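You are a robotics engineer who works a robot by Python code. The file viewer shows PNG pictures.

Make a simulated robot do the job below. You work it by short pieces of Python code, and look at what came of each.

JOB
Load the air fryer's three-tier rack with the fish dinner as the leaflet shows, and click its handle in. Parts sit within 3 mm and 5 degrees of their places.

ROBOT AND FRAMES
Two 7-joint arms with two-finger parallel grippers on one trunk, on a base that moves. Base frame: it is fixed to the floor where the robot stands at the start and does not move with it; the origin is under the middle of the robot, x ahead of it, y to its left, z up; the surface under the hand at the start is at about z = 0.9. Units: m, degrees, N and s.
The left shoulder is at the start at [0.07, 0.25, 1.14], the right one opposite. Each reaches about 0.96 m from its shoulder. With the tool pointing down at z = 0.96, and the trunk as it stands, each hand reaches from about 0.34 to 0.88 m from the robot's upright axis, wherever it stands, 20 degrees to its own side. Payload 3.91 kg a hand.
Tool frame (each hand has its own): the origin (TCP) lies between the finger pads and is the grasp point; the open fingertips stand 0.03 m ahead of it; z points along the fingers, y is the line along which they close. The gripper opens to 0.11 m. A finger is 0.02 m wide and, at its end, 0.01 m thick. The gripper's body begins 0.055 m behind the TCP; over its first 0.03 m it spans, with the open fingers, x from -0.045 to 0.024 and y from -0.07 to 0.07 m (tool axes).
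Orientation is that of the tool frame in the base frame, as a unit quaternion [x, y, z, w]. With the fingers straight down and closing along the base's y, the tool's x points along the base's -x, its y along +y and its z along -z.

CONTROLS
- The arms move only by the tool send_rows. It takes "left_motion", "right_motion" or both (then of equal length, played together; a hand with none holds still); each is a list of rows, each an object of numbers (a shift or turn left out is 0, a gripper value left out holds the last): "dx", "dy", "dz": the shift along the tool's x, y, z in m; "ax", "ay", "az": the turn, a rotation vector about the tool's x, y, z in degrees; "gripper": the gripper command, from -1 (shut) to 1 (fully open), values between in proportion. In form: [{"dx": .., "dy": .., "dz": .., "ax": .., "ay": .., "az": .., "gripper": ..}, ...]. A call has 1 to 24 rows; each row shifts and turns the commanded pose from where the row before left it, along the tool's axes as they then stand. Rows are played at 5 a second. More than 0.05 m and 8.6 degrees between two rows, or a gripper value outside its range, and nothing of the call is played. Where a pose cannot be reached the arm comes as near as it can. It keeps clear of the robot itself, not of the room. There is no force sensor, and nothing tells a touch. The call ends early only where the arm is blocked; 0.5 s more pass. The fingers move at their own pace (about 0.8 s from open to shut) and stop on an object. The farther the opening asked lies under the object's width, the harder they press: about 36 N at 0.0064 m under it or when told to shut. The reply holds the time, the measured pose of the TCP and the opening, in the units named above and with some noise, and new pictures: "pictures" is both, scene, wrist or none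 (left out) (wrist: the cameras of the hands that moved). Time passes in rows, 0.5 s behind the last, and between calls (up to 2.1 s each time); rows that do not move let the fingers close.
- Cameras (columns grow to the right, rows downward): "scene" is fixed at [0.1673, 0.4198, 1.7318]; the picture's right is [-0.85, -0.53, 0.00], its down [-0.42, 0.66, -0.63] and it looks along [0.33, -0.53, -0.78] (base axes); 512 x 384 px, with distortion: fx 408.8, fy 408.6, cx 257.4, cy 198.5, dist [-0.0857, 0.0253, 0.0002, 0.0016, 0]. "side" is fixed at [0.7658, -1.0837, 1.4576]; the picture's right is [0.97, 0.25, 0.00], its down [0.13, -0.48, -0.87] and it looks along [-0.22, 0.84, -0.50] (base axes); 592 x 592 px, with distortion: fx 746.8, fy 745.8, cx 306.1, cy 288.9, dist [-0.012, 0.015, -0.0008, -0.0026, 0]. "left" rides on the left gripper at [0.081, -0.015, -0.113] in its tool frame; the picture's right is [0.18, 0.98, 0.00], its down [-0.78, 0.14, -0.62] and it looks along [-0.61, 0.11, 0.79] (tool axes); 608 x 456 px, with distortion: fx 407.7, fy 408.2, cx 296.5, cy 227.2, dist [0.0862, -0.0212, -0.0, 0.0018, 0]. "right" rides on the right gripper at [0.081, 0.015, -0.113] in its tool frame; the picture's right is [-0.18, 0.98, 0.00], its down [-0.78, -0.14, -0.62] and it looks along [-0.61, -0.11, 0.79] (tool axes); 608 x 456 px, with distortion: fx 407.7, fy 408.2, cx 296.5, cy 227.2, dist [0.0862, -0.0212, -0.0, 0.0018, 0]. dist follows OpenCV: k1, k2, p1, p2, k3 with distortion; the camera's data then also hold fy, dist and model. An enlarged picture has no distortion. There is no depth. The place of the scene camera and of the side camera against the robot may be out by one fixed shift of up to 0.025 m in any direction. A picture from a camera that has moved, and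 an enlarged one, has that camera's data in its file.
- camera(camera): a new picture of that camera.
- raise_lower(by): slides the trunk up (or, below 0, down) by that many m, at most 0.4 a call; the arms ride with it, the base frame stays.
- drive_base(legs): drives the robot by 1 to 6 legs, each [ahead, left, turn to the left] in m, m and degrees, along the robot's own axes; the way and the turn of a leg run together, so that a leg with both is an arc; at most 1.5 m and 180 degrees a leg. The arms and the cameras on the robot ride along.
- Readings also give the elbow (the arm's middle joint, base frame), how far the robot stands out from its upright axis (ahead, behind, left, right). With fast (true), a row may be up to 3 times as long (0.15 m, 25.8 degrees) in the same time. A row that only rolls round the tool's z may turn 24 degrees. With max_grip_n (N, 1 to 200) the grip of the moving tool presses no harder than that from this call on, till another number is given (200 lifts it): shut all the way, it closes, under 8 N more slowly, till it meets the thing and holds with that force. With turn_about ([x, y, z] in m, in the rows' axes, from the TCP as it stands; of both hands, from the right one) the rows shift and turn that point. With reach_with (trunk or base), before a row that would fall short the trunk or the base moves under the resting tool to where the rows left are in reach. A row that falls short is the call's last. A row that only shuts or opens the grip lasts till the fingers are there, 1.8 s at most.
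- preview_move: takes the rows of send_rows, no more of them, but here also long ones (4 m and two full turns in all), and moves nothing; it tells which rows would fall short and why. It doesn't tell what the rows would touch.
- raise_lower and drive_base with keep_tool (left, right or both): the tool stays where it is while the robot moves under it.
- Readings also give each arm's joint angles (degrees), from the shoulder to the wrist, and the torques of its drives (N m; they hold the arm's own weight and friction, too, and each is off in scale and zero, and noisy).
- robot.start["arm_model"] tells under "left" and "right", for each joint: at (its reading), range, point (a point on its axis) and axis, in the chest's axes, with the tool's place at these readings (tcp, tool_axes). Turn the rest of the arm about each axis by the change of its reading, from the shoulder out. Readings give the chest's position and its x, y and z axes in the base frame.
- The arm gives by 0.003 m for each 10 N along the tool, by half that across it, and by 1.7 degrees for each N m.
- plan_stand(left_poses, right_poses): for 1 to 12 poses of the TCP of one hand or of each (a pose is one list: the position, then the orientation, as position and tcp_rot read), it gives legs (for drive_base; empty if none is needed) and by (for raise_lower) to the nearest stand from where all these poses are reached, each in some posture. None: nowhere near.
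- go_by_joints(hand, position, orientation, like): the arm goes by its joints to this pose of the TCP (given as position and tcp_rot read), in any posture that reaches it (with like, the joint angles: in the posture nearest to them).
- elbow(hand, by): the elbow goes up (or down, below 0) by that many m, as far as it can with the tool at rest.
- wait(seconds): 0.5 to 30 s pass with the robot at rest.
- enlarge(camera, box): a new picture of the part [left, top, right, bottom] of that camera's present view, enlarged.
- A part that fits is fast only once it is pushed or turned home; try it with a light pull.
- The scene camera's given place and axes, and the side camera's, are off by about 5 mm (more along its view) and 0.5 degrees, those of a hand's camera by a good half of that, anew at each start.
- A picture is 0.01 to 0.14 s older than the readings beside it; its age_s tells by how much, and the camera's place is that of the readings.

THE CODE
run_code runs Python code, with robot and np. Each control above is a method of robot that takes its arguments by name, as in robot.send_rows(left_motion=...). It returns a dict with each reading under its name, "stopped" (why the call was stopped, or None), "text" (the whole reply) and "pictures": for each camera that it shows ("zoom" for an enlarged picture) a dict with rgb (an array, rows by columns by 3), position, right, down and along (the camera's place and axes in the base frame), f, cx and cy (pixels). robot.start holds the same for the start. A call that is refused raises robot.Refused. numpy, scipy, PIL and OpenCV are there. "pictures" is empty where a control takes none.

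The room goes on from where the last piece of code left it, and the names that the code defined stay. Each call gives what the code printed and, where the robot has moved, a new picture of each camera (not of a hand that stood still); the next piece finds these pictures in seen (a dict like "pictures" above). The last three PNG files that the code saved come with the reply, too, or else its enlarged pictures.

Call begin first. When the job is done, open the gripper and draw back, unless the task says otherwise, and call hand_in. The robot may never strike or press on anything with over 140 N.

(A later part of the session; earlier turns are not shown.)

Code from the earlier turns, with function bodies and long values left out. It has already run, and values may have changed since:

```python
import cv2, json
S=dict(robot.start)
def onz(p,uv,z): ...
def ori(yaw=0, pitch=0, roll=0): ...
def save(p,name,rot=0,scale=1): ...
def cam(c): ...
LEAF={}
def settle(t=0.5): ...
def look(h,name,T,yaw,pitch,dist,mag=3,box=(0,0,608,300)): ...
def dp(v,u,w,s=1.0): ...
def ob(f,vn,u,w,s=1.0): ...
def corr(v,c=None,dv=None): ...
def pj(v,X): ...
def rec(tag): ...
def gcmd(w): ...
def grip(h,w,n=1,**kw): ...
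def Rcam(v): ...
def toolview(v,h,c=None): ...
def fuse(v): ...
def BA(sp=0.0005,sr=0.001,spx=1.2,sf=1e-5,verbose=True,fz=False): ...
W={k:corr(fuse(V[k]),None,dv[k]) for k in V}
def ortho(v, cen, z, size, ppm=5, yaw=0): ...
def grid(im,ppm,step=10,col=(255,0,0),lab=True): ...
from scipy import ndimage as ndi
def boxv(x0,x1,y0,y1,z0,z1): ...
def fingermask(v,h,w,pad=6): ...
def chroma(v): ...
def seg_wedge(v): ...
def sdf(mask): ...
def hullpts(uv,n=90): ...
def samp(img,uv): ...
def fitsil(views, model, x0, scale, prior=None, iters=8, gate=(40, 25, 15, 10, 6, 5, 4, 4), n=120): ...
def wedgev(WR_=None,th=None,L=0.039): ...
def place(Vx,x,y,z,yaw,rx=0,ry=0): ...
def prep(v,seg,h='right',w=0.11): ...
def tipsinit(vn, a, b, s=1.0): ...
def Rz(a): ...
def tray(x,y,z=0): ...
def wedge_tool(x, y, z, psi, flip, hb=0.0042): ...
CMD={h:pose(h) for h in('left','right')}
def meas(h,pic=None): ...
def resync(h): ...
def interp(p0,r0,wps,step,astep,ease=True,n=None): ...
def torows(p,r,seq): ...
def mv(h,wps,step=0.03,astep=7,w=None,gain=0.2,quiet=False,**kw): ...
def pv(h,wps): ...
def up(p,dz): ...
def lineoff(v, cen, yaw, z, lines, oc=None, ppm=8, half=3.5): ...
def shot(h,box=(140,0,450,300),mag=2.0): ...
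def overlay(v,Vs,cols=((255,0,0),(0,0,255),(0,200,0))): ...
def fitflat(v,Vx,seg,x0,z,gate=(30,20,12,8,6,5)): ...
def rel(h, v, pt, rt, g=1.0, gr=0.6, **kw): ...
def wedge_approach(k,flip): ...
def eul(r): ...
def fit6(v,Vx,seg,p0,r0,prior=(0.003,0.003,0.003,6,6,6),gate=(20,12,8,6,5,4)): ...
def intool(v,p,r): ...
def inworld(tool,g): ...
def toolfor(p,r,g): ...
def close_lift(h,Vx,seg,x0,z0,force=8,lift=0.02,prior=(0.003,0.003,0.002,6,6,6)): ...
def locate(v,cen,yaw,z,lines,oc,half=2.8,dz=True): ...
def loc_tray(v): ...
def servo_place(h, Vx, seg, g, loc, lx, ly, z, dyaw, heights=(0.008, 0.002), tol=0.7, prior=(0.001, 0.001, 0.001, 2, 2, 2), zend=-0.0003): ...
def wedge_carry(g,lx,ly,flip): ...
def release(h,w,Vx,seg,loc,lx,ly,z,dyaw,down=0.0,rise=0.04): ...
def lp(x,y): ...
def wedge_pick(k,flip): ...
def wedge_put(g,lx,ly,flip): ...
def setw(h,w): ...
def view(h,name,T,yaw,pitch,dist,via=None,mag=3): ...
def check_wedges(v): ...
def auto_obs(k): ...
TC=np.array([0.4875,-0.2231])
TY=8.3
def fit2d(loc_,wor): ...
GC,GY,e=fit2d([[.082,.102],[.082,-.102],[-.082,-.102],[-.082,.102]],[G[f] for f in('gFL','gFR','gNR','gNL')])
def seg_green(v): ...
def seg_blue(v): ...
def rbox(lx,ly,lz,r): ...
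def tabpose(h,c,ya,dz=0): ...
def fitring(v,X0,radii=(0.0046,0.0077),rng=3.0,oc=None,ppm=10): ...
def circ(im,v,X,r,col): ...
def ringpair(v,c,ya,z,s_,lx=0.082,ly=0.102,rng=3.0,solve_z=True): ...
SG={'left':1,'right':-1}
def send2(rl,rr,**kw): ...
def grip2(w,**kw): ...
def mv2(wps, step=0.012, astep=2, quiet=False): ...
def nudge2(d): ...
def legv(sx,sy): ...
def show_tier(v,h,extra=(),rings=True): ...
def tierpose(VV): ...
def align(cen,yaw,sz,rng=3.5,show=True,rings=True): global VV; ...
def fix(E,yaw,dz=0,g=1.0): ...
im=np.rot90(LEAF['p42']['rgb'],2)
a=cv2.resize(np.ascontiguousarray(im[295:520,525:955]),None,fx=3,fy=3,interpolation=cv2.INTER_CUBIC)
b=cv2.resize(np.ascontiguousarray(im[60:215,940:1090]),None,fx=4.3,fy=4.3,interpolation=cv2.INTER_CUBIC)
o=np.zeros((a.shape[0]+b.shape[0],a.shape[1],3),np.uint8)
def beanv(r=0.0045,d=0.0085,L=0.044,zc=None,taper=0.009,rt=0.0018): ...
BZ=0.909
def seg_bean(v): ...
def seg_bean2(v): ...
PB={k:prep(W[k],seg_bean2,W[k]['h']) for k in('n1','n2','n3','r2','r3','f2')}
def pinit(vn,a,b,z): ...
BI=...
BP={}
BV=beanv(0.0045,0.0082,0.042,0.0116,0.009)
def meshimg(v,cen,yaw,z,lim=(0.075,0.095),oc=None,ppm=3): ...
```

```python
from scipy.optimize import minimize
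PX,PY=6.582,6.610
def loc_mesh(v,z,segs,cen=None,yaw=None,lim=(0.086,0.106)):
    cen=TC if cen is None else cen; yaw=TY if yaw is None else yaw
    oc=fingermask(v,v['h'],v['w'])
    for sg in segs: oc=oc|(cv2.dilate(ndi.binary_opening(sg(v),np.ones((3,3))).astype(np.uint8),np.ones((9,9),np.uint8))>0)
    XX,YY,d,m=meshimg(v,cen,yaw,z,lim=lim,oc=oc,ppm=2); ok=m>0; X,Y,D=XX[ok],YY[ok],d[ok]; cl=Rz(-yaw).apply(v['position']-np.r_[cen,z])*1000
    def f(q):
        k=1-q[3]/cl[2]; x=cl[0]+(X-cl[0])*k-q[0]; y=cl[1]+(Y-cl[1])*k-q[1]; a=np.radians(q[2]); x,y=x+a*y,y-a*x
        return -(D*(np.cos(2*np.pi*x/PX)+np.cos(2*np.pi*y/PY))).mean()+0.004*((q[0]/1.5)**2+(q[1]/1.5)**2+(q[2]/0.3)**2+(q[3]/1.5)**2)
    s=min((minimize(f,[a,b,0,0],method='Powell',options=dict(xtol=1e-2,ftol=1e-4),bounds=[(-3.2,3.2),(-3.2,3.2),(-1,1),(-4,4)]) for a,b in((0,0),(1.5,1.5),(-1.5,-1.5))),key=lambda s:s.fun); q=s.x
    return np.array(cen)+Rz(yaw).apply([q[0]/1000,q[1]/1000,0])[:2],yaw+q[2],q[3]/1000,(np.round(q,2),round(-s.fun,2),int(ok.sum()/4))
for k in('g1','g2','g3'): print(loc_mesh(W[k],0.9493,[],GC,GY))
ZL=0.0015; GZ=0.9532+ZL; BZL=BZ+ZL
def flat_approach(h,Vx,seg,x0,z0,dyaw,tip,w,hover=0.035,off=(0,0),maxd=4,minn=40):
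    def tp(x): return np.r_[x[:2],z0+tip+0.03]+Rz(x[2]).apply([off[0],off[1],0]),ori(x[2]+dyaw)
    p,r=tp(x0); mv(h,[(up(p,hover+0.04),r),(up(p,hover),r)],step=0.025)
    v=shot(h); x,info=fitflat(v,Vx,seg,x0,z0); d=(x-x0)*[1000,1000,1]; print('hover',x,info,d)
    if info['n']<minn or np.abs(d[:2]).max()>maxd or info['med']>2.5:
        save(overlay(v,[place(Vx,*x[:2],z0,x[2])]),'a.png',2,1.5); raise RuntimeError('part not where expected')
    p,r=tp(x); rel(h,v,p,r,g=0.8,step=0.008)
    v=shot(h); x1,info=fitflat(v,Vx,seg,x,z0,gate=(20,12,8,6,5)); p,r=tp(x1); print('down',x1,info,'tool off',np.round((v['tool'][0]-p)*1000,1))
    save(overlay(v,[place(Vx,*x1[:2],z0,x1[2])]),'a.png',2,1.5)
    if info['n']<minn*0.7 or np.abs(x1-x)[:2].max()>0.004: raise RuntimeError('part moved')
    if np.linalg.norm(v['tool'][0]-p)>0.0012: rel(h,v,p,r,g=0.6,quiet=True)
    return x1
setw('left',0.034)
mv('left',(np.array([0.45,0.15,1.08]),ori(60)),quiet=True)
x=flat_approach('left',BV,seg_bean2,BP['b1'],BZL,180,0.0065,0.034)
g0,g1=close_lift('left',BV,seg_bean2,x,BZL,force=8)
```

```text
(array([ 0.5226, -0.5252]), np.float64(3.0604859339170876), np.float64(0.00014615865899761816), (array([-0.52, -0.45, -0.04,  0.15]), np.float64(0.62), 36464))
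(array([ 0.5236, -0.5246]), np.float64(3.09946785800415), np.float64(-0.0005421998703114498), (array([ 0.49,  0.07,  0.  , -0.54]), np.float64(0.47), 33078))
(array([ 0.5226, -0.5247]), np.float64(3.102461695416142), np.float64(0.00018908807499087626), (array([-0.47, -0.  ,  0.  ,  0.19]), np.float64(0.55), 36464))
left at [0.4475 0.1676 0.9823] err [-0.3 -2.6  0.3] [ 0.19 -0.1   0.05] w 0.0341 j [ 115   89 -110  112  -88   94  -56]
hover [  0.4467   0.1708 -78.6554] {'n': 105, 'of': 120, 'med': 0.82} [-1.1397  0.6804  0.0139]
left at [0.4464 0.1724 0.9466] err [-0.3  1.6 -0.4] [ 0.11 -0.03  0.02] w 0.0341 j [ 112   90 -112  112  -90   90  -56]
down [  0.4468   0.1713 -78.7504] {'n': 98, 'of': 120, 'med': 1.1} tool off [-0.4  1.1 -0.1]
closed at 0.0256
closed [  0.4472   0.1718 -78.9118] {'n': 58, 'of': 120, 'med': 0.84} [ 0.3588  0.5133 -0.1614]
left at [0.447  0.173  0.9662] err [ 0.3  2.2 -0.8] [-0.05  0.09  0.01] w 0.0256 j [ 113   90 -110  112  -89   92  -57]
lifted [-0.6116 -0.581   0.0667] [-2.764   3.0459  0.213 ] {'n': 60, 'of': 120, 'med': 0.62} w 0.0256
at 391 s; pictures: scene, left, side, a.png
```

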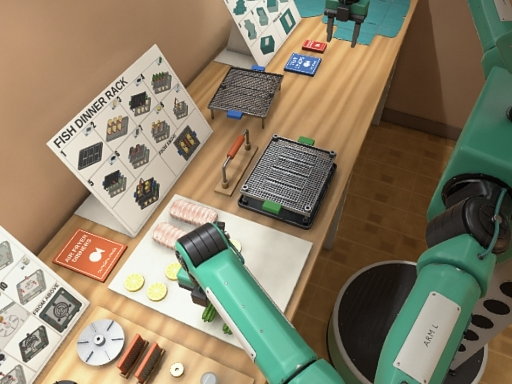

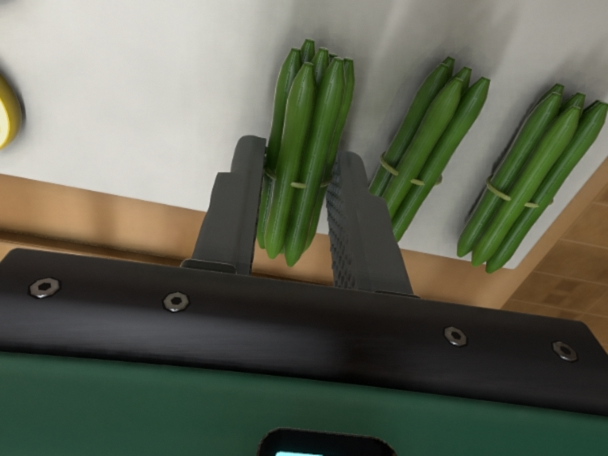

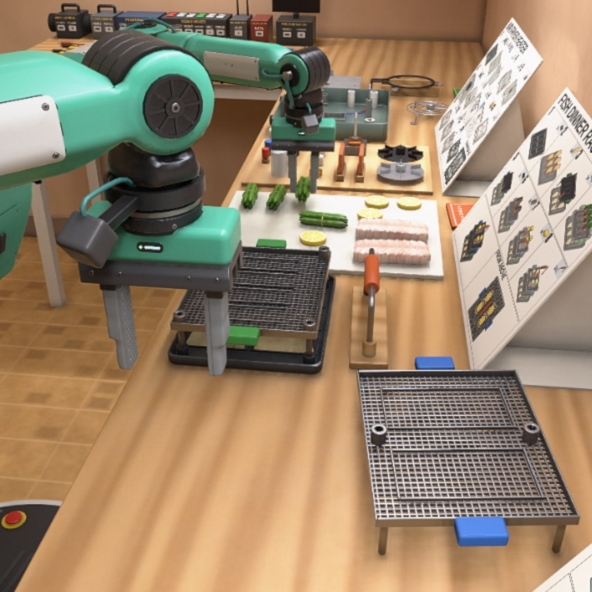

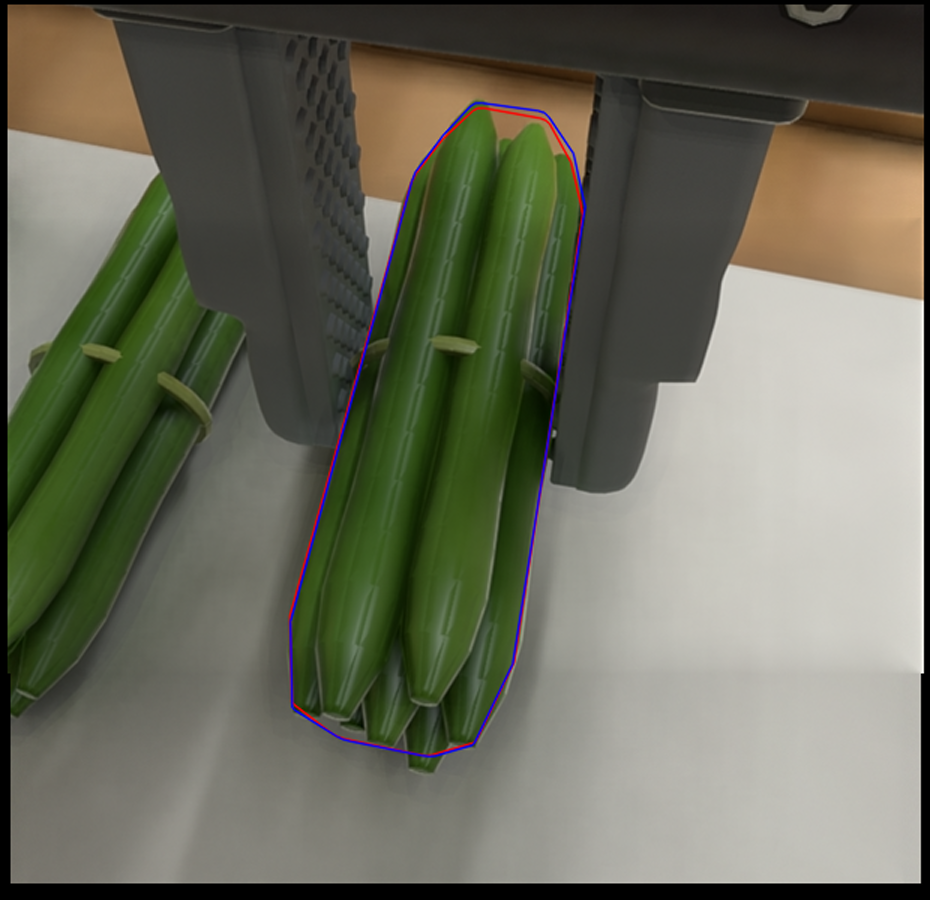

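```python
def carry(h,g,pt_,rt_,zsafe,via=None,hover=0.008,turn=None):
    pt,rt=toolfor(pt_,rt_,g); pc,rc=CMD[h]; zt=zsafe+(pt[2]-pt_[2])
    mv(h,(np.r_[pc[:2],zt],None),step=0.018,quiet=True)
    wp=[(np.r_[pt[:2],zt],rt)]
    if turn is not None: wp=[(np.r_[(pc[:2]+pt[:2])/2,zt],Rz(turn/2)*rc)]+wp
    tx=pv(h,wp+[(pt,rt)])
    if 'every row' not in tx: print(tx); raise RuntimeError('reach')
    mv(h,wp,step=0.02,astep=5); mv(h,(up(pt,hover),rt),step=0.012)
def locG(v): return loc_mesh(v,GZ,[seg_bean2])
def pocket(im,v,c,ya,z,lx,ly,sx,sy,col=(255,255,0)):
    P=np.r_[c,z]+Rz(ya).apply(np.array([[lx+a*sx/2,ly+b*sy/2,0] for a,b in((1,1),(1,-1),(-1,-1),(-1,1))])); cv2.polylines(im,[np.round(pj(v,P)*16).astype(np.int32)],True,col,1,cv2.LINE_AA,4)
PR=(0.0008,0.0008,0.0005,0.8,0.8,1.5)
carry('left',g0,tray(0,-0.069,GZ),Rz(TY+180),1.0)
v=servo_place('left',BV,seg_bean2,g0,locG,0,-0.069,GZ,180,heights=(0.008,0.0035),prior=PR,zend=0.0)
c,ya,dz,li=locG(v); im=v['rgb'].copy()
for ly in(-0.069,-0.023): pocket(im,v,c,ya,GZ+dz+0.003,0,ly,0.096,0.034)
save(im,'b.png',2,1.5)
```

```text
left at [ 0.4968 -0.2911  1.037 ] err [-1.8  0.3 -0.2] [ 0.17  0.36 -0.08] w 0.0256 j [109  29 -98 111 -74  86 -91]
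left at [ 0.497  -0.2917  0.9998] err [-1.6 -0.3 -0.1] [ 0.1   0.28 -0.07] w 0.0256 j [ 106   29 -100  112  -78   83  -90]
h 0.008 off [-0.8  1.   9.2] [0.2 0.6 0.2] inhand [-0.2  0.   0.2] [0.1 0.3 0.4] 59 1.47 loc (array([-1.45, -0.8 ,  0.16, -0.9 ]), np.float64(0.48), 4770)
h 0.0035 off [ 0.9 -0.5  3.7] [0.2 0.6 0.1] inhand [-0.3  0.1  0.1] [0.1 0.3 0.4] 58 2.07 loc (array([-0.27,  1.3 ,  0.19, -0.97]), np.float64(0.46), 4506)
h 0.0035 off [0.3 0.2 3.9] [0.3 0.7 0.3] inhand [-0.2  0.1  0.3] [0.2 0.4 0.6] 56 1.45 loc (array([-0.34,  0.16,  0.21, -0.58]), np.float64(0.48), 4499)
h 0.0 off [-0.1 -0.1 -0. ] [-0.2  0.4 -0.2] inhand [-0.2  0.2  0.3] [0.1 0.4 0.5] 53 1.55 loc (array([-0.32, -0.3 ,  0.23, -0.24]), np.float64(0.47), 4217)
at 405 s; pictures: scene, left, side, a.png, b.png
```

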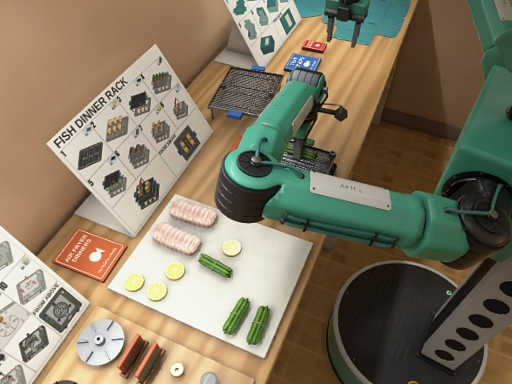

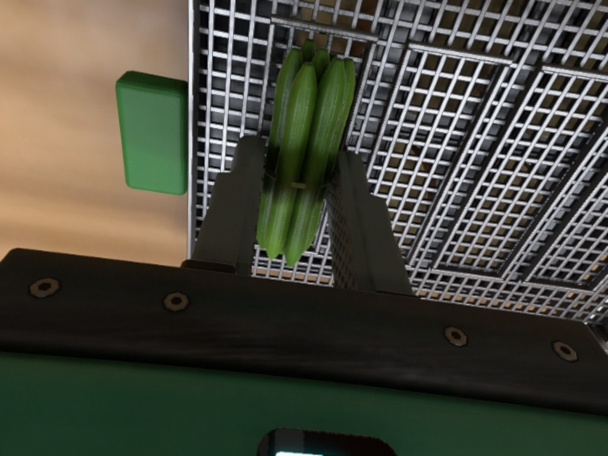

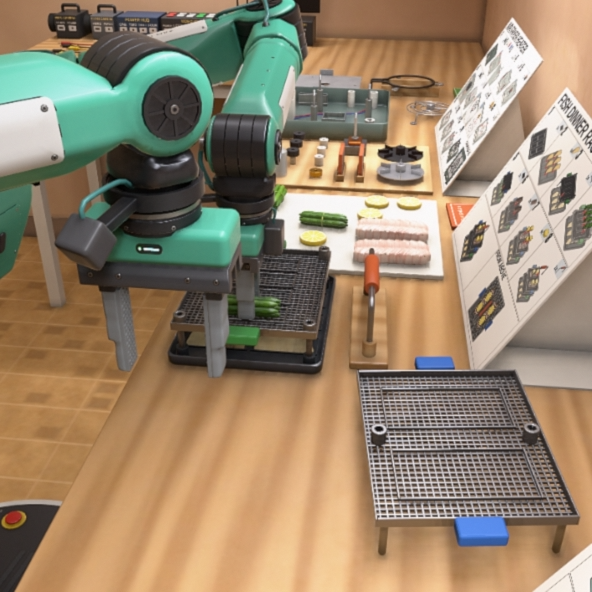

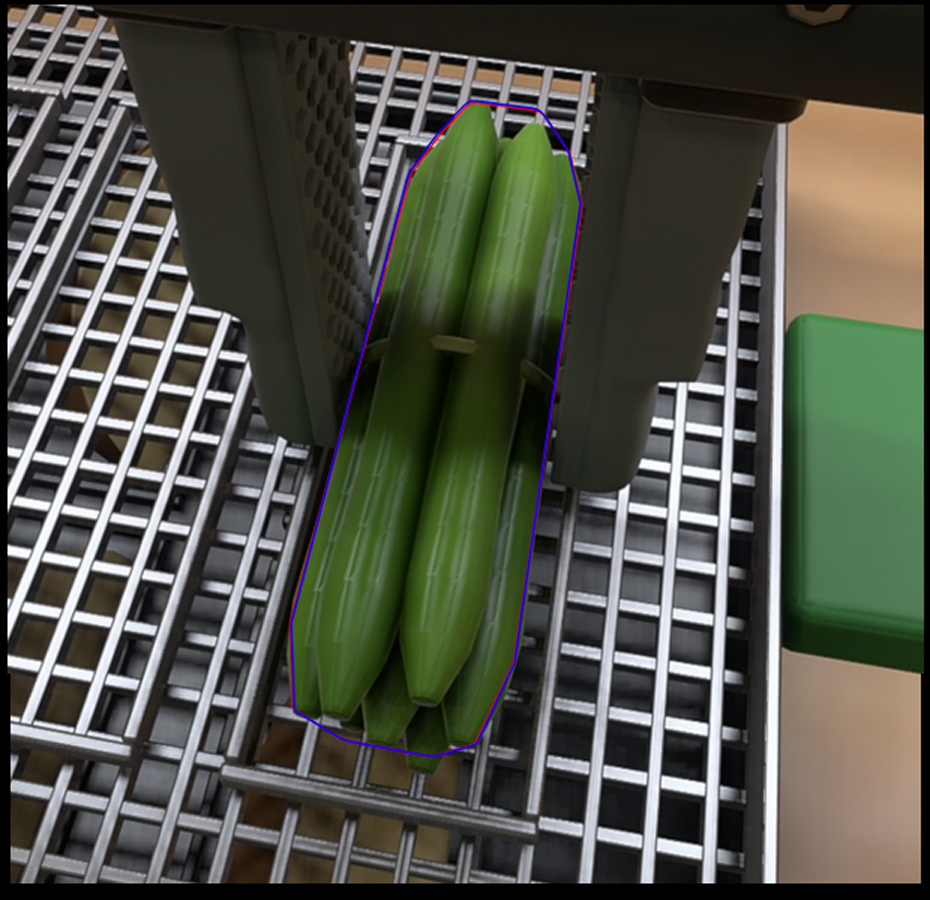

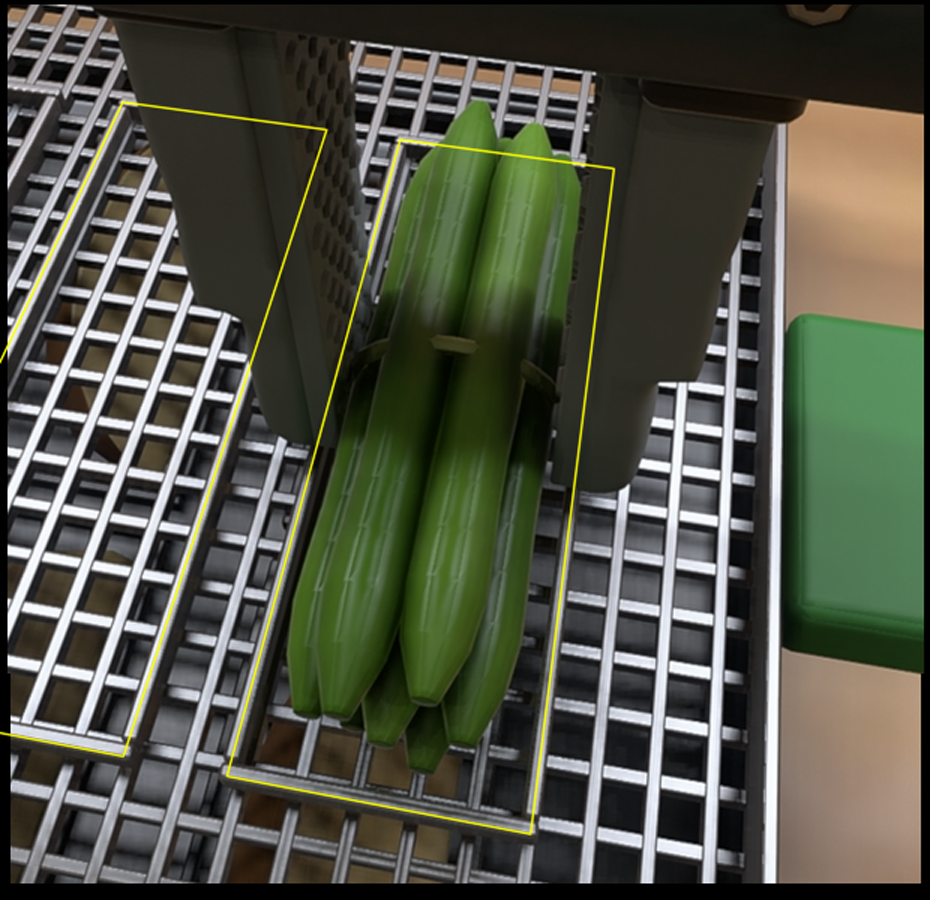

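```python
v=release('left',0.032,BV,seg_bean2,locG,0,-0.069,GZ,180,down=0.0012,rise=0.035)
mv('left',(up(CMD['left'][0],0.03),None),quiet=True)
```

```text
PLACED off mm [-0.1 -0.4] deg -0.4 {'n': 102, 'of': 120, 'med': 0.97} (array([-0.38,  0.41,  0.08,  0.1 ]), np.float64(0.48), 6909)
at 410 s; pictures: scene, left, side, b.png
```

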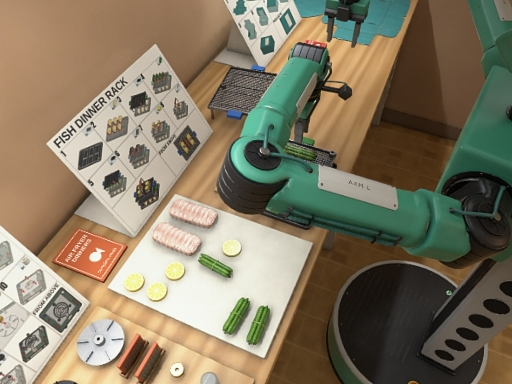

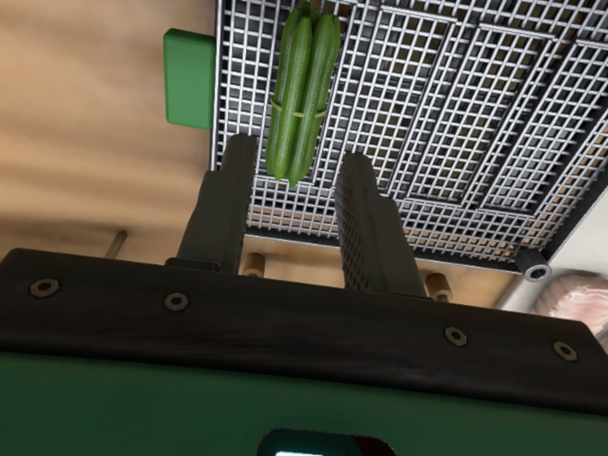

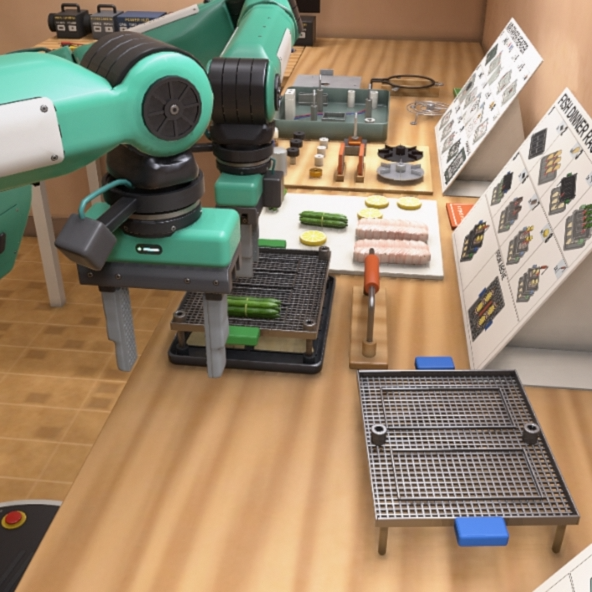

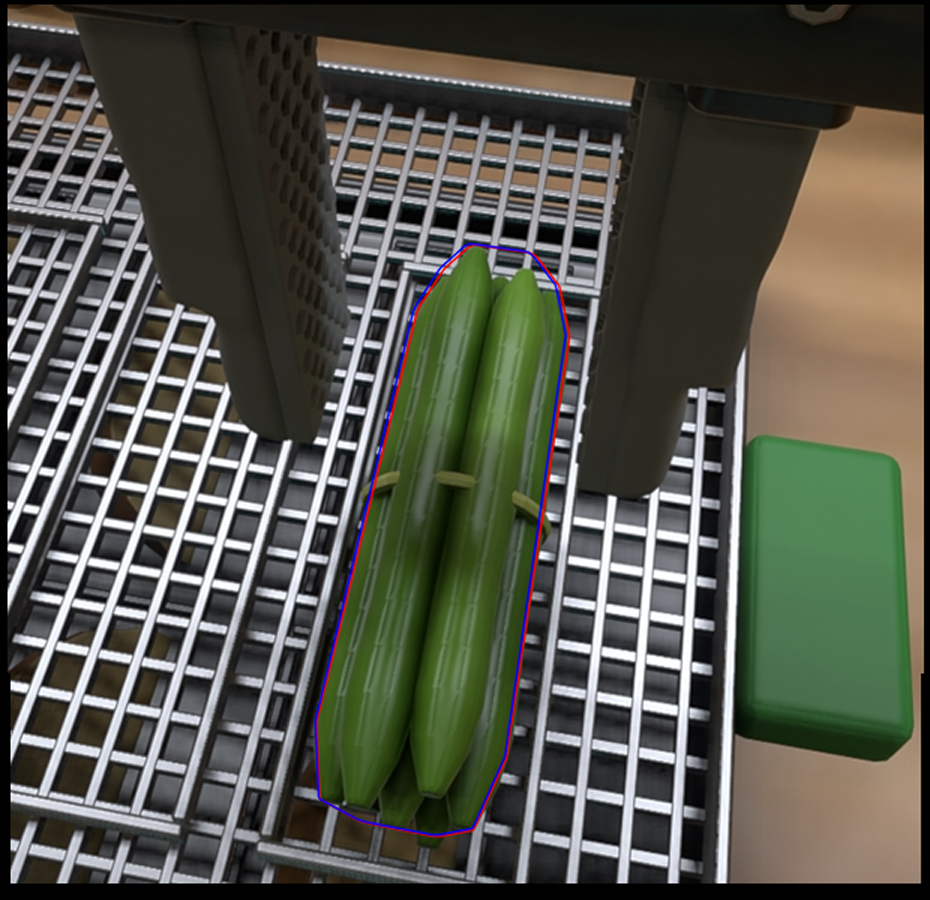

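```python
def bean(k,ly,turn=None):
    setw('left',0.034)
    pc,rc=CMD['left']; x0=BP[k]; y1=(x0[2]+180)
    mv('left',[(np.r_[(pc[:2]+x0[:2])/2,1.06],ori((TY+y1)/2)),(np.r_[x0[:2],1.05],ori(y1))],quiet=True)
    x=flat_approach('left',BV,seg_bean2,x0,BZL,180,0.0065,0.034)
    g0,g1=close_lift('left',BV,seg_bean2,x,BZL,force=8,prior=(0.002,0.002,0.002,2,2,3))
    if not 0.023<S['left_gripper_width']<0.028 or np.linalg.norm(g0[0]-g1[0])>0.002: raise RuntimeError('bad hold')
    carry('left',g0,tray(0,ly,GZ),Rz(TY+180),1.005,turn=TY-y1)
    servo_place('left',BV,seg_bean2,g0,locG,0,ly,GZ,180,heights=(0.008,0.0035),prior=PR,zend=-0.001)
    release('left',0.032,BV,seg_bean2,locG,0,ly,GZ,180,rise=0.035)
    mv('left',(up(CMD['left'][0],0.03),None),quiet=True)
bean('b2',-0.023)
```

```text
left at [0.3985 0.1649 0.9821] err [0.1 2.1 0.1] [-0.09 -0.32 -0.07] w 0.0346 j [ 108   96 -101  119  -88   97  -62]
hover [  0.3982   0.1641 -85.8157] {'n': 104, 'of': 120, 'med': 0.57} [-0.3091  1.3283 -0.0954]
left at [0.398  0.1628 0.9457] err [-0.1 -1.3 -1.3] [-0.08 -0.18 -0.09] w 0.0346 j [ 104   96 -103  120  -91   91  -62]
down [  0.3975   0.1645 -85.906 ] {'n': 98, 'of': 120, 'med': 0.91} tool off [ 0.5 -1.9 -1. ]
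closed at 0.0253
closed [  0.3981   0.1641 -86.3366] {'n': 57, 'of': 120, 'med': 1.06} [ 0.5388 -0.4086 -0.4306]
left at [0.3978 0.164  0.9666] err [ 0.2 -0.5 -0.4] [0.05 0.15 0.09] w 0.0253 j [ 105   96 -101  119  -89   95  -62]
lifted [-0.2258 -0.5502 -0.3024] [-2.0822  0.7795  0.3447] {'n': 57, 'of': 120, 'med': 0.75} w 0.0253
left at [ 0.4924 -0.2482  1.0418] err [ 2.1 -2.   0.6] [-0.05  0.27 -0.15] w 0.0253 j [106  36 -94 115 -76  90 -93]
left at [ 0.4916 -0.247   0.9973] err [ 1.2 -0.8 -1.7] [-0.09  0.3  -0.21] w 0.0253 j [102  36 -96 116 -81  86 -92]
h 0.008 off [ 0.5 -1.   7. ] [0.  0.5 0.1] inhand [-0.4  0.1  0.2] [0.1 0.2 0.4] 53 1.69 loc (array([ 0.1 ,  0.13,  0.14, -0.06]), np.float64(0.46), 4736)
h 0.0035 off [ 1.2 -0.7  4. ] [-0.   0.5 -0.1] inhand [-0.3  0.1  0.2] [0.1 0.2 0.3] 53 1.73 loc (array([-0.34,  0.32,  0.15, -0.32]), np.float64(0.46), 4511)
h 0.0035 off [-0.5 -0.1  4. ] [-0.   0.8  0.1] inhand [-0.3  0.1  0.2] [0.1 0.5 0.4] 52 1.4 loc (array([-0.72,  0.26,  0.2 , -0.43]), np.float64(0.46), 4508)
h -0.001 off [-0.   1.3 -1.1] [0.1 0.5 0.2] inhand [-0.3  0.1  0.2] [0.1 0.2 0.5] 53 1.6 loc (array([-0.29,  0.97,  0.15, -0.94]), np.float64(0.46), 4263)
PLACED off mm [-0.9  1.2] deg 0.1 {'n': 103, 'of': 120, 'med': 1.43} (array([-1.05,  0.69,  0.09, -0.74]), np.float64(0.51), 7898)
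at 442 s; pictures: scene, left, side, a.png, b.png
```

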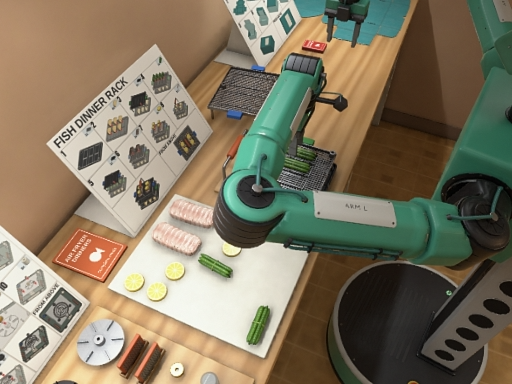

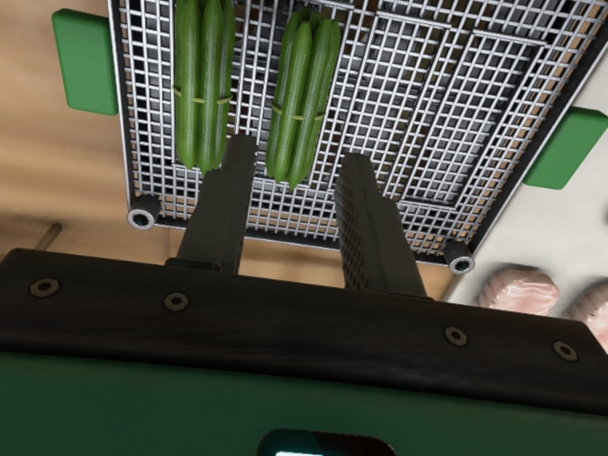

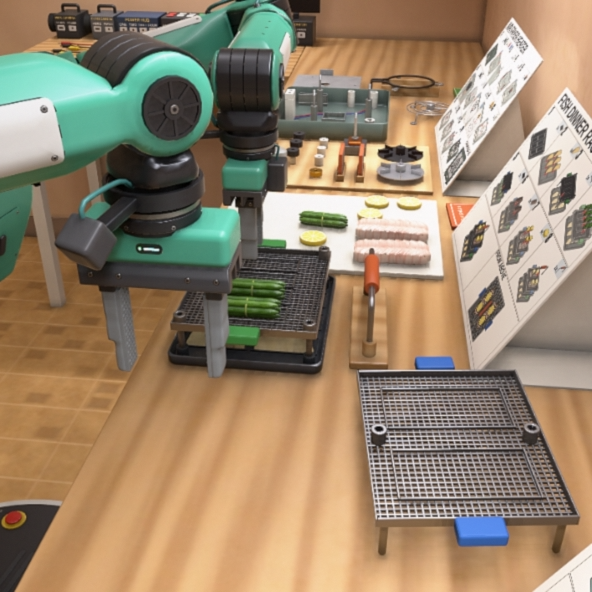

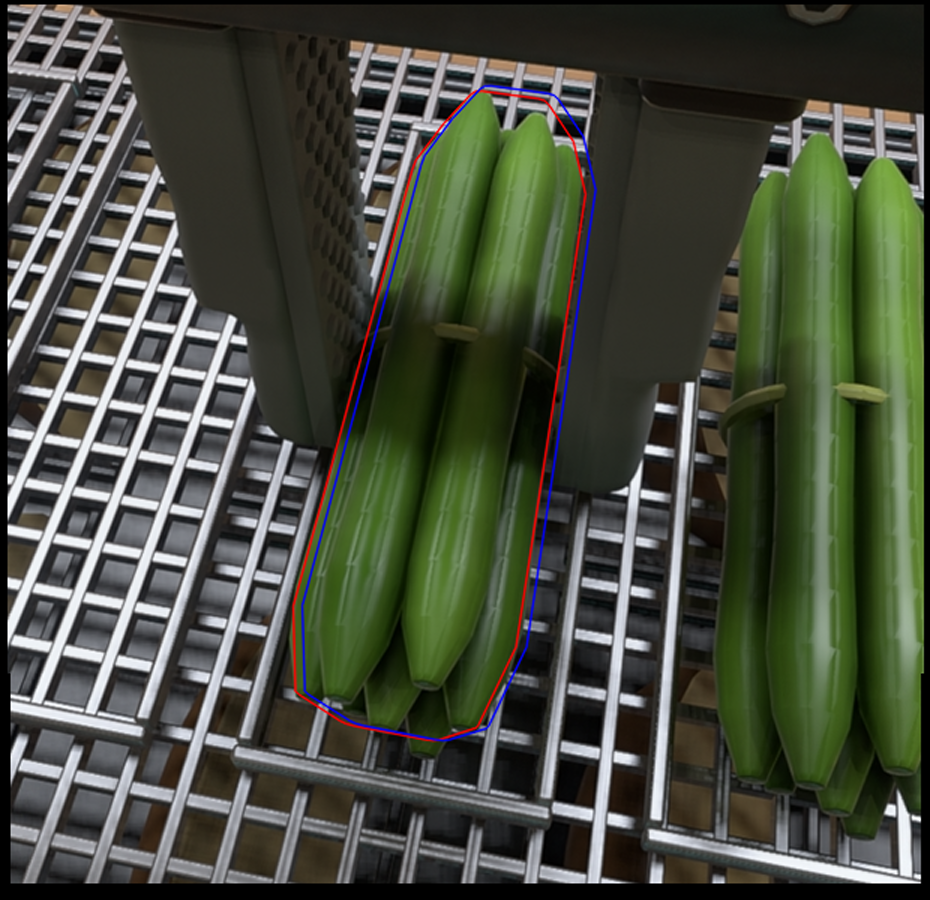

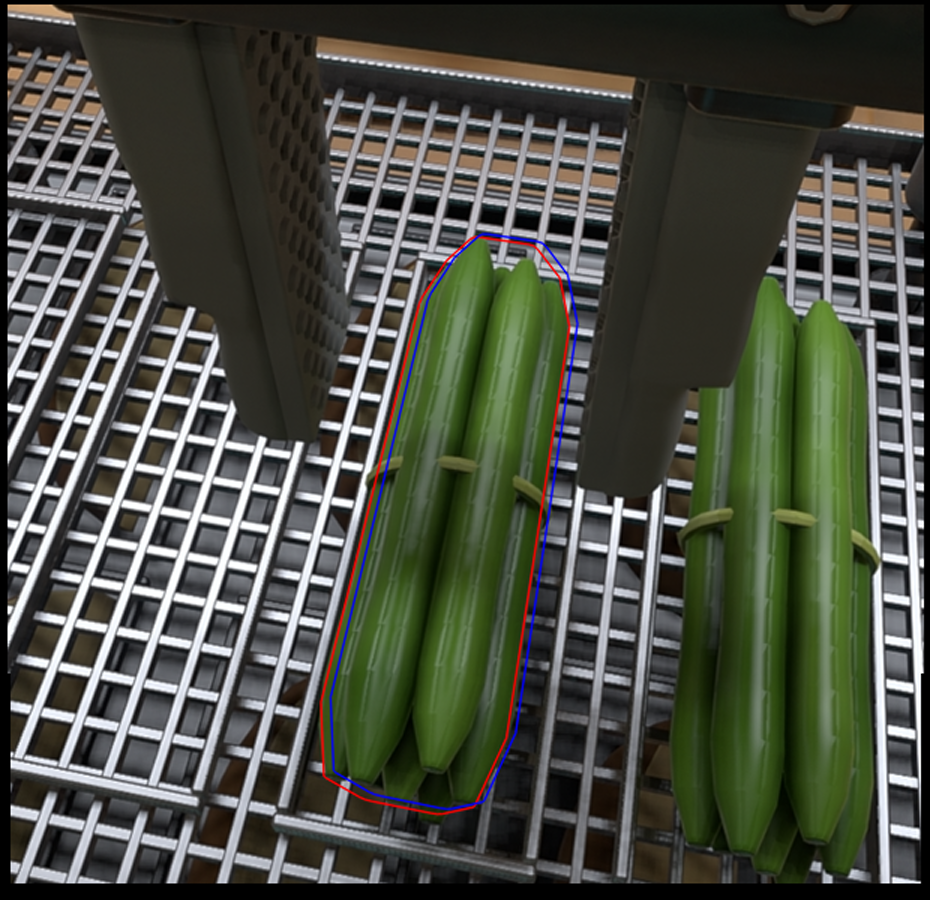

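```python
def servo_place(h,Vx,seg,g,loc,lx,ly,z,dyaw,heights=(0.008,0.002),tol=0.6,prior=(0.001,0.001,0.001,2,2,2),zend=-0.0003,minn=25,fit=True):
    hs=list(heights)+[zend]; i=0; tries=0
    while True:
        v=shot(h); p0,r0=inworld(v['tool'],g); p1,r1,x,info=fit6(v,Vx,seg,p0,r0,prior)
        if info['n']<minn or np.abs(x[:3]).max()>0.003 or info['med']>4: save(overlay(v,[r1.apply(Vx)+p1,r0.apply(Vx)+p0]),'a.png',2,1.5); print(x,info); raise RuntimeError('part moved in hand')
        if not fit: p1,r1=p0,r0
        gi=intool(v,p1,r1); c,ya,dz,li=loc(v); pt=np.r_[c,z+dz]+Rz(ya).apply([lx,ly,0]); rt=Rz(ya+dyaw)
        e=Rz(-ya).apply(p1-pt)*1000; er=np.degrees((r1*rt.inv()).as_rotvec())
        print('h',hs[i],'off',np.round(e,1),np.round(er,1),'inhand',np.round(x[:3]*1000,1),np.round(x[3:],1),info['n'],info['med'],'loc',li[0],li[1])
        if i==len(hs)-1: break
        gl=0.8 if i==0 else 0.55
        if i<len(hs)-2: i+=1
        elif np.linalg.norm(e[:2])<tol or tries>=4: i+=1; gl=0.2
        else: tries+=1
        d=Rz(ya).apply([-gl*e[0]/1000,-gl*e[1]/1000,0]); d[2]=hs[i]-e[2]/1000
        if i==len(hs)-2 and tries>0: d[2]*=0.5
        pc,rc=CMD[h]; Rr=Rz(-er[2]*gl); off=p1-v['tool'][0]
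        mv(h,(pc+d+off-Rr.apply(off),Rr*rc),step=0.004,gain=0,quiet=True)
    save(overlay(v,[r1.apply(Vx)+p1,rt.apply(Vx)+pt]),'a.png',2,1.5)
    return v
def bean(k,ly):
    setw('left',0.034)
    pc,rc=CMD['left']; x0=BP[k]; y1=(x0[2]+180)
    mv('left',[(np.r_[(pc[:2]+x0[:2])/2,1.07],ori((TY+y1)/2)),(np.r_[x0[:2],1.05],ori(y1))],quiet=True)
    x=flat_approach('left',BV,seg_bean2,x0,BZL,180,0.0065,0.034)
    g0,g1=close_lift('left',BV,seg_bean2,x,BZL,force=8,prior=(0.002,0.002,0.002,2,2,3))
    if not 0.023<S['left_gripper_width']<0.028 or np.linalg.norm(g0[0]-g1[0])>0.002: raise RuntimeError('bad hold')
    carry('left',g0,tray(0,ly,GZ),Rz(TY+180),1.005,turn=TY-y1)
    servo_place('left',BV,seg_bean2,g0,locG,0,ly,GZ,180,heights=(0.008,0.001),prior=PR,zend=-0.0015)
    release('left',0.032,BV,seg_bean2,locG,0,ly,GZ,180,rise=0.035)
    mv('left',(up(CMD['left'][0],0.03),None),quiet=True)
bean('b3',0.023)
```

```text
left at [0.3465 0.1547 0.9819] err [-2.6 -0.8 -0.1] [-0.08 -0.23  0.14] w 0.0346 j [103 103 -95 127 -88  97 -54]
hover [  0.3488   0.1564 -78.8125] {'n': 104, 'of': 120, 'med': 0.58} [-0.2712  0.9335 -0.0009]
left at [0.3483 0.1558 0.9476] err [-0.5 -0.6  0.6] [0.24 0.17 0.3 ] w 0.0346 j [101 103 -99 127 -91  93 -55]
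down [  0.3484   0.1572 -78.7226] {'n': 98, 'of': 120, 'med': 0.77} tool off [-0.1 -1.5  0.6]
closed at 0.0252
closed [  0.3481   0.1578 -79.5676] {'n': 56, 'of': 120, 'med': 1.32} [-0.3319  0.5982 -0.8449]
left at [0.3491 0.1585 0.965 ] err [ 0.6  1.4 -2. ] [-0.1  -0.05 -0.22] w 0.0252 j [102 103 -96 127 -89  95 -55]
lifted [-0.545   0.1319 -2.473 ] [-1.0771 -0.0049  0.5325] {'n': 59, 'of': 120, 'med': 0.9} w 0.0252
Traceback (most recent call last):
  File "code65", line 32, in <module>
    bean('b3',0.023)
    ~~~~^^^^^^^^^^^^
  File "code65", line 27, in bean
    if not 0.023<S['left_gripper_width']<0.028 or np.linalg.norm(g0[0]-g1[0])>0.002: raise RuntimeError('bad hold')
                                                                                     ^^^^^^^^^^^^^^^^^^^^^^^^^^^^^^
RuntimeError: bad hold
at 456 s; pictures: scene, left, side, a.png
```

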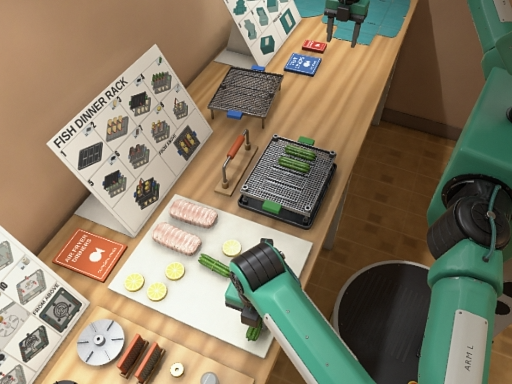

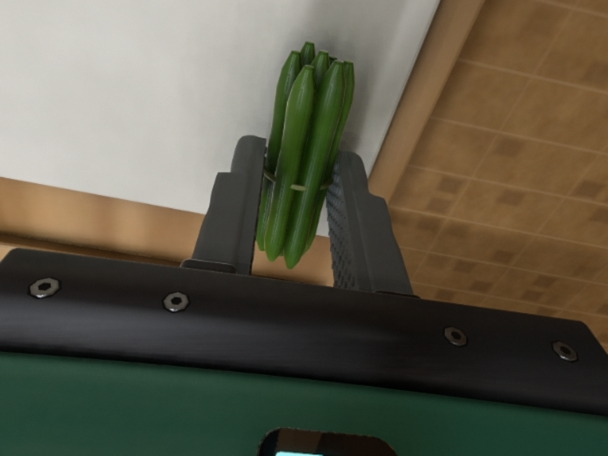

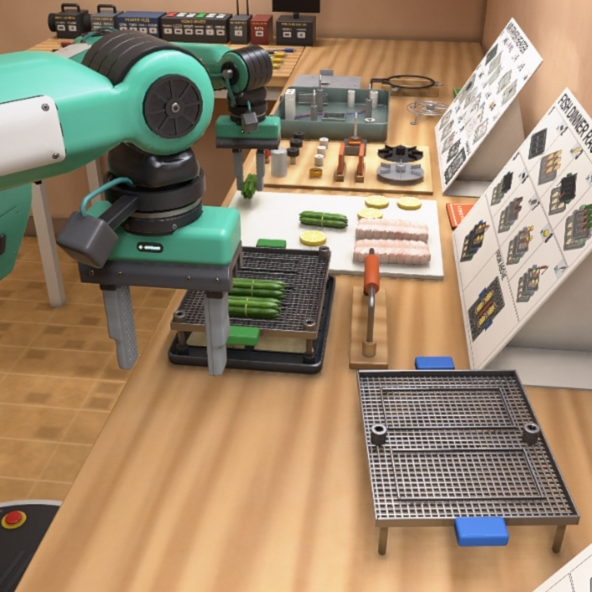

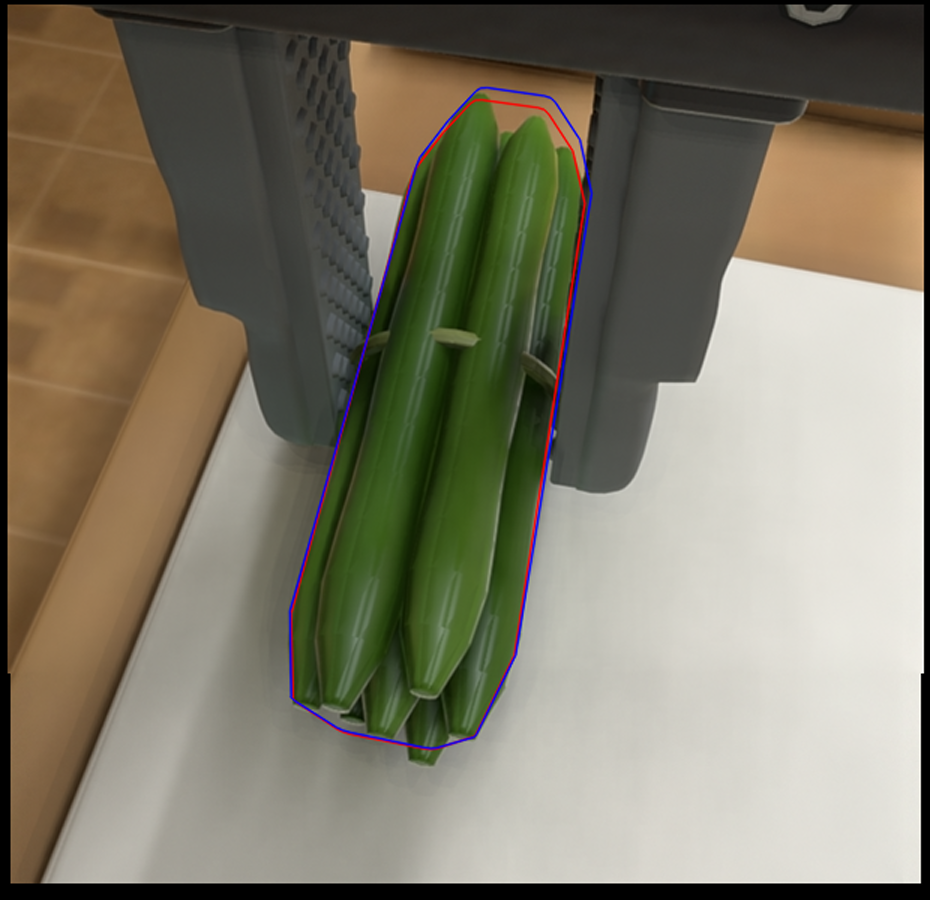

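```python
v=shot('left'); p0,r0=inworld(v['tool'],g0); p1,r1,x,info=fit6(v,BV,seg_bean2,p0,r0,(0.003,0.003,0.0005,0.5,0.5,2)); print(x,info); gb=intool(v,p1,r1); print(gb[0],g0[0])
ly=0.023
carry('left',gb,tray(0,ly,GZ),Rz(TY+180),1.005,turn=TY-101)
servo_place('left',BV,seg_bean2,gb,locG,0,ly,GZ,180,heights=(0.008,0.001),prior=PR,zend=-0.0015)
release('left',0.032,BV,seg_bean2,locG,0,ly,GZ,180,rise=0.035)
mv('left',(up(CMD['left'][0],0.03),None),quiet=True)
```

```text
[-0.0003  0.0005  0.     -0.2246  0.03    0.1741] {'n': 57, 'of': 120, 'med': 0.79}
[0.0006 0.0004 0.0372] [0.0012 0.0002 0.0372]
left at [ 0.4852 -0.2     1.0425] err [0.5 0.5 0.3] [0.13 0.08 0.24] w 0.0252 j [104  43 -90 118 -78  93 -96]
left at [ 0.4841 -0.2006  0.9992] err [-0.5  0.  -0.7] [ 0.17  0.02 -0.31] w 0.0252 j [100  44 -93 120 -82  90 -96]
h 0.008 off [0.3 0.6 7.6] [ 0.4  0.3 -0.1] inhand [ 0.  -0.1  0.4] [0.2 0.2 0.2] 55 1.2 loc [-0.86 -0.48  0.07  0.29] 0.45
h 0.001 off [-1.3  0.2 -0.5] [0.2 0.4 0.1] inhand [0.  0.2 0.2] [0.1 0.3 0.5] 47 1.99 loc [-0.66 -0.31  0.15 -0.61] 0.46
h 0.001 off [-0.2 -0.2  0.7] [ 0.2  0.4 -0. ] inhand [0.  0.2 0.2] [0.1 0.3 0.4] 50 1.81 loc [-0.02 -0.07  0.1   0.12] 0.46
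h -0.0015 off [-1.  -0.1 -2.2] [ 0.2  0.4 -0.1] inhand [0.1 0.1 0.2] [0.1 0.2 0.3] 51 2.25 loc [-0.36  0.26  0.15 -0.08] 0.45
PLACED off mm [-2.1 -0.5] deg -0.3 {'n': 105, 'of': 120, 'med': 1.04} (array([-0.83,  0.64,  0.05, -0.07]), np.float64(0.48), 7628)
at 474 s; pictures: scene, left, side, a.png, b.png
```

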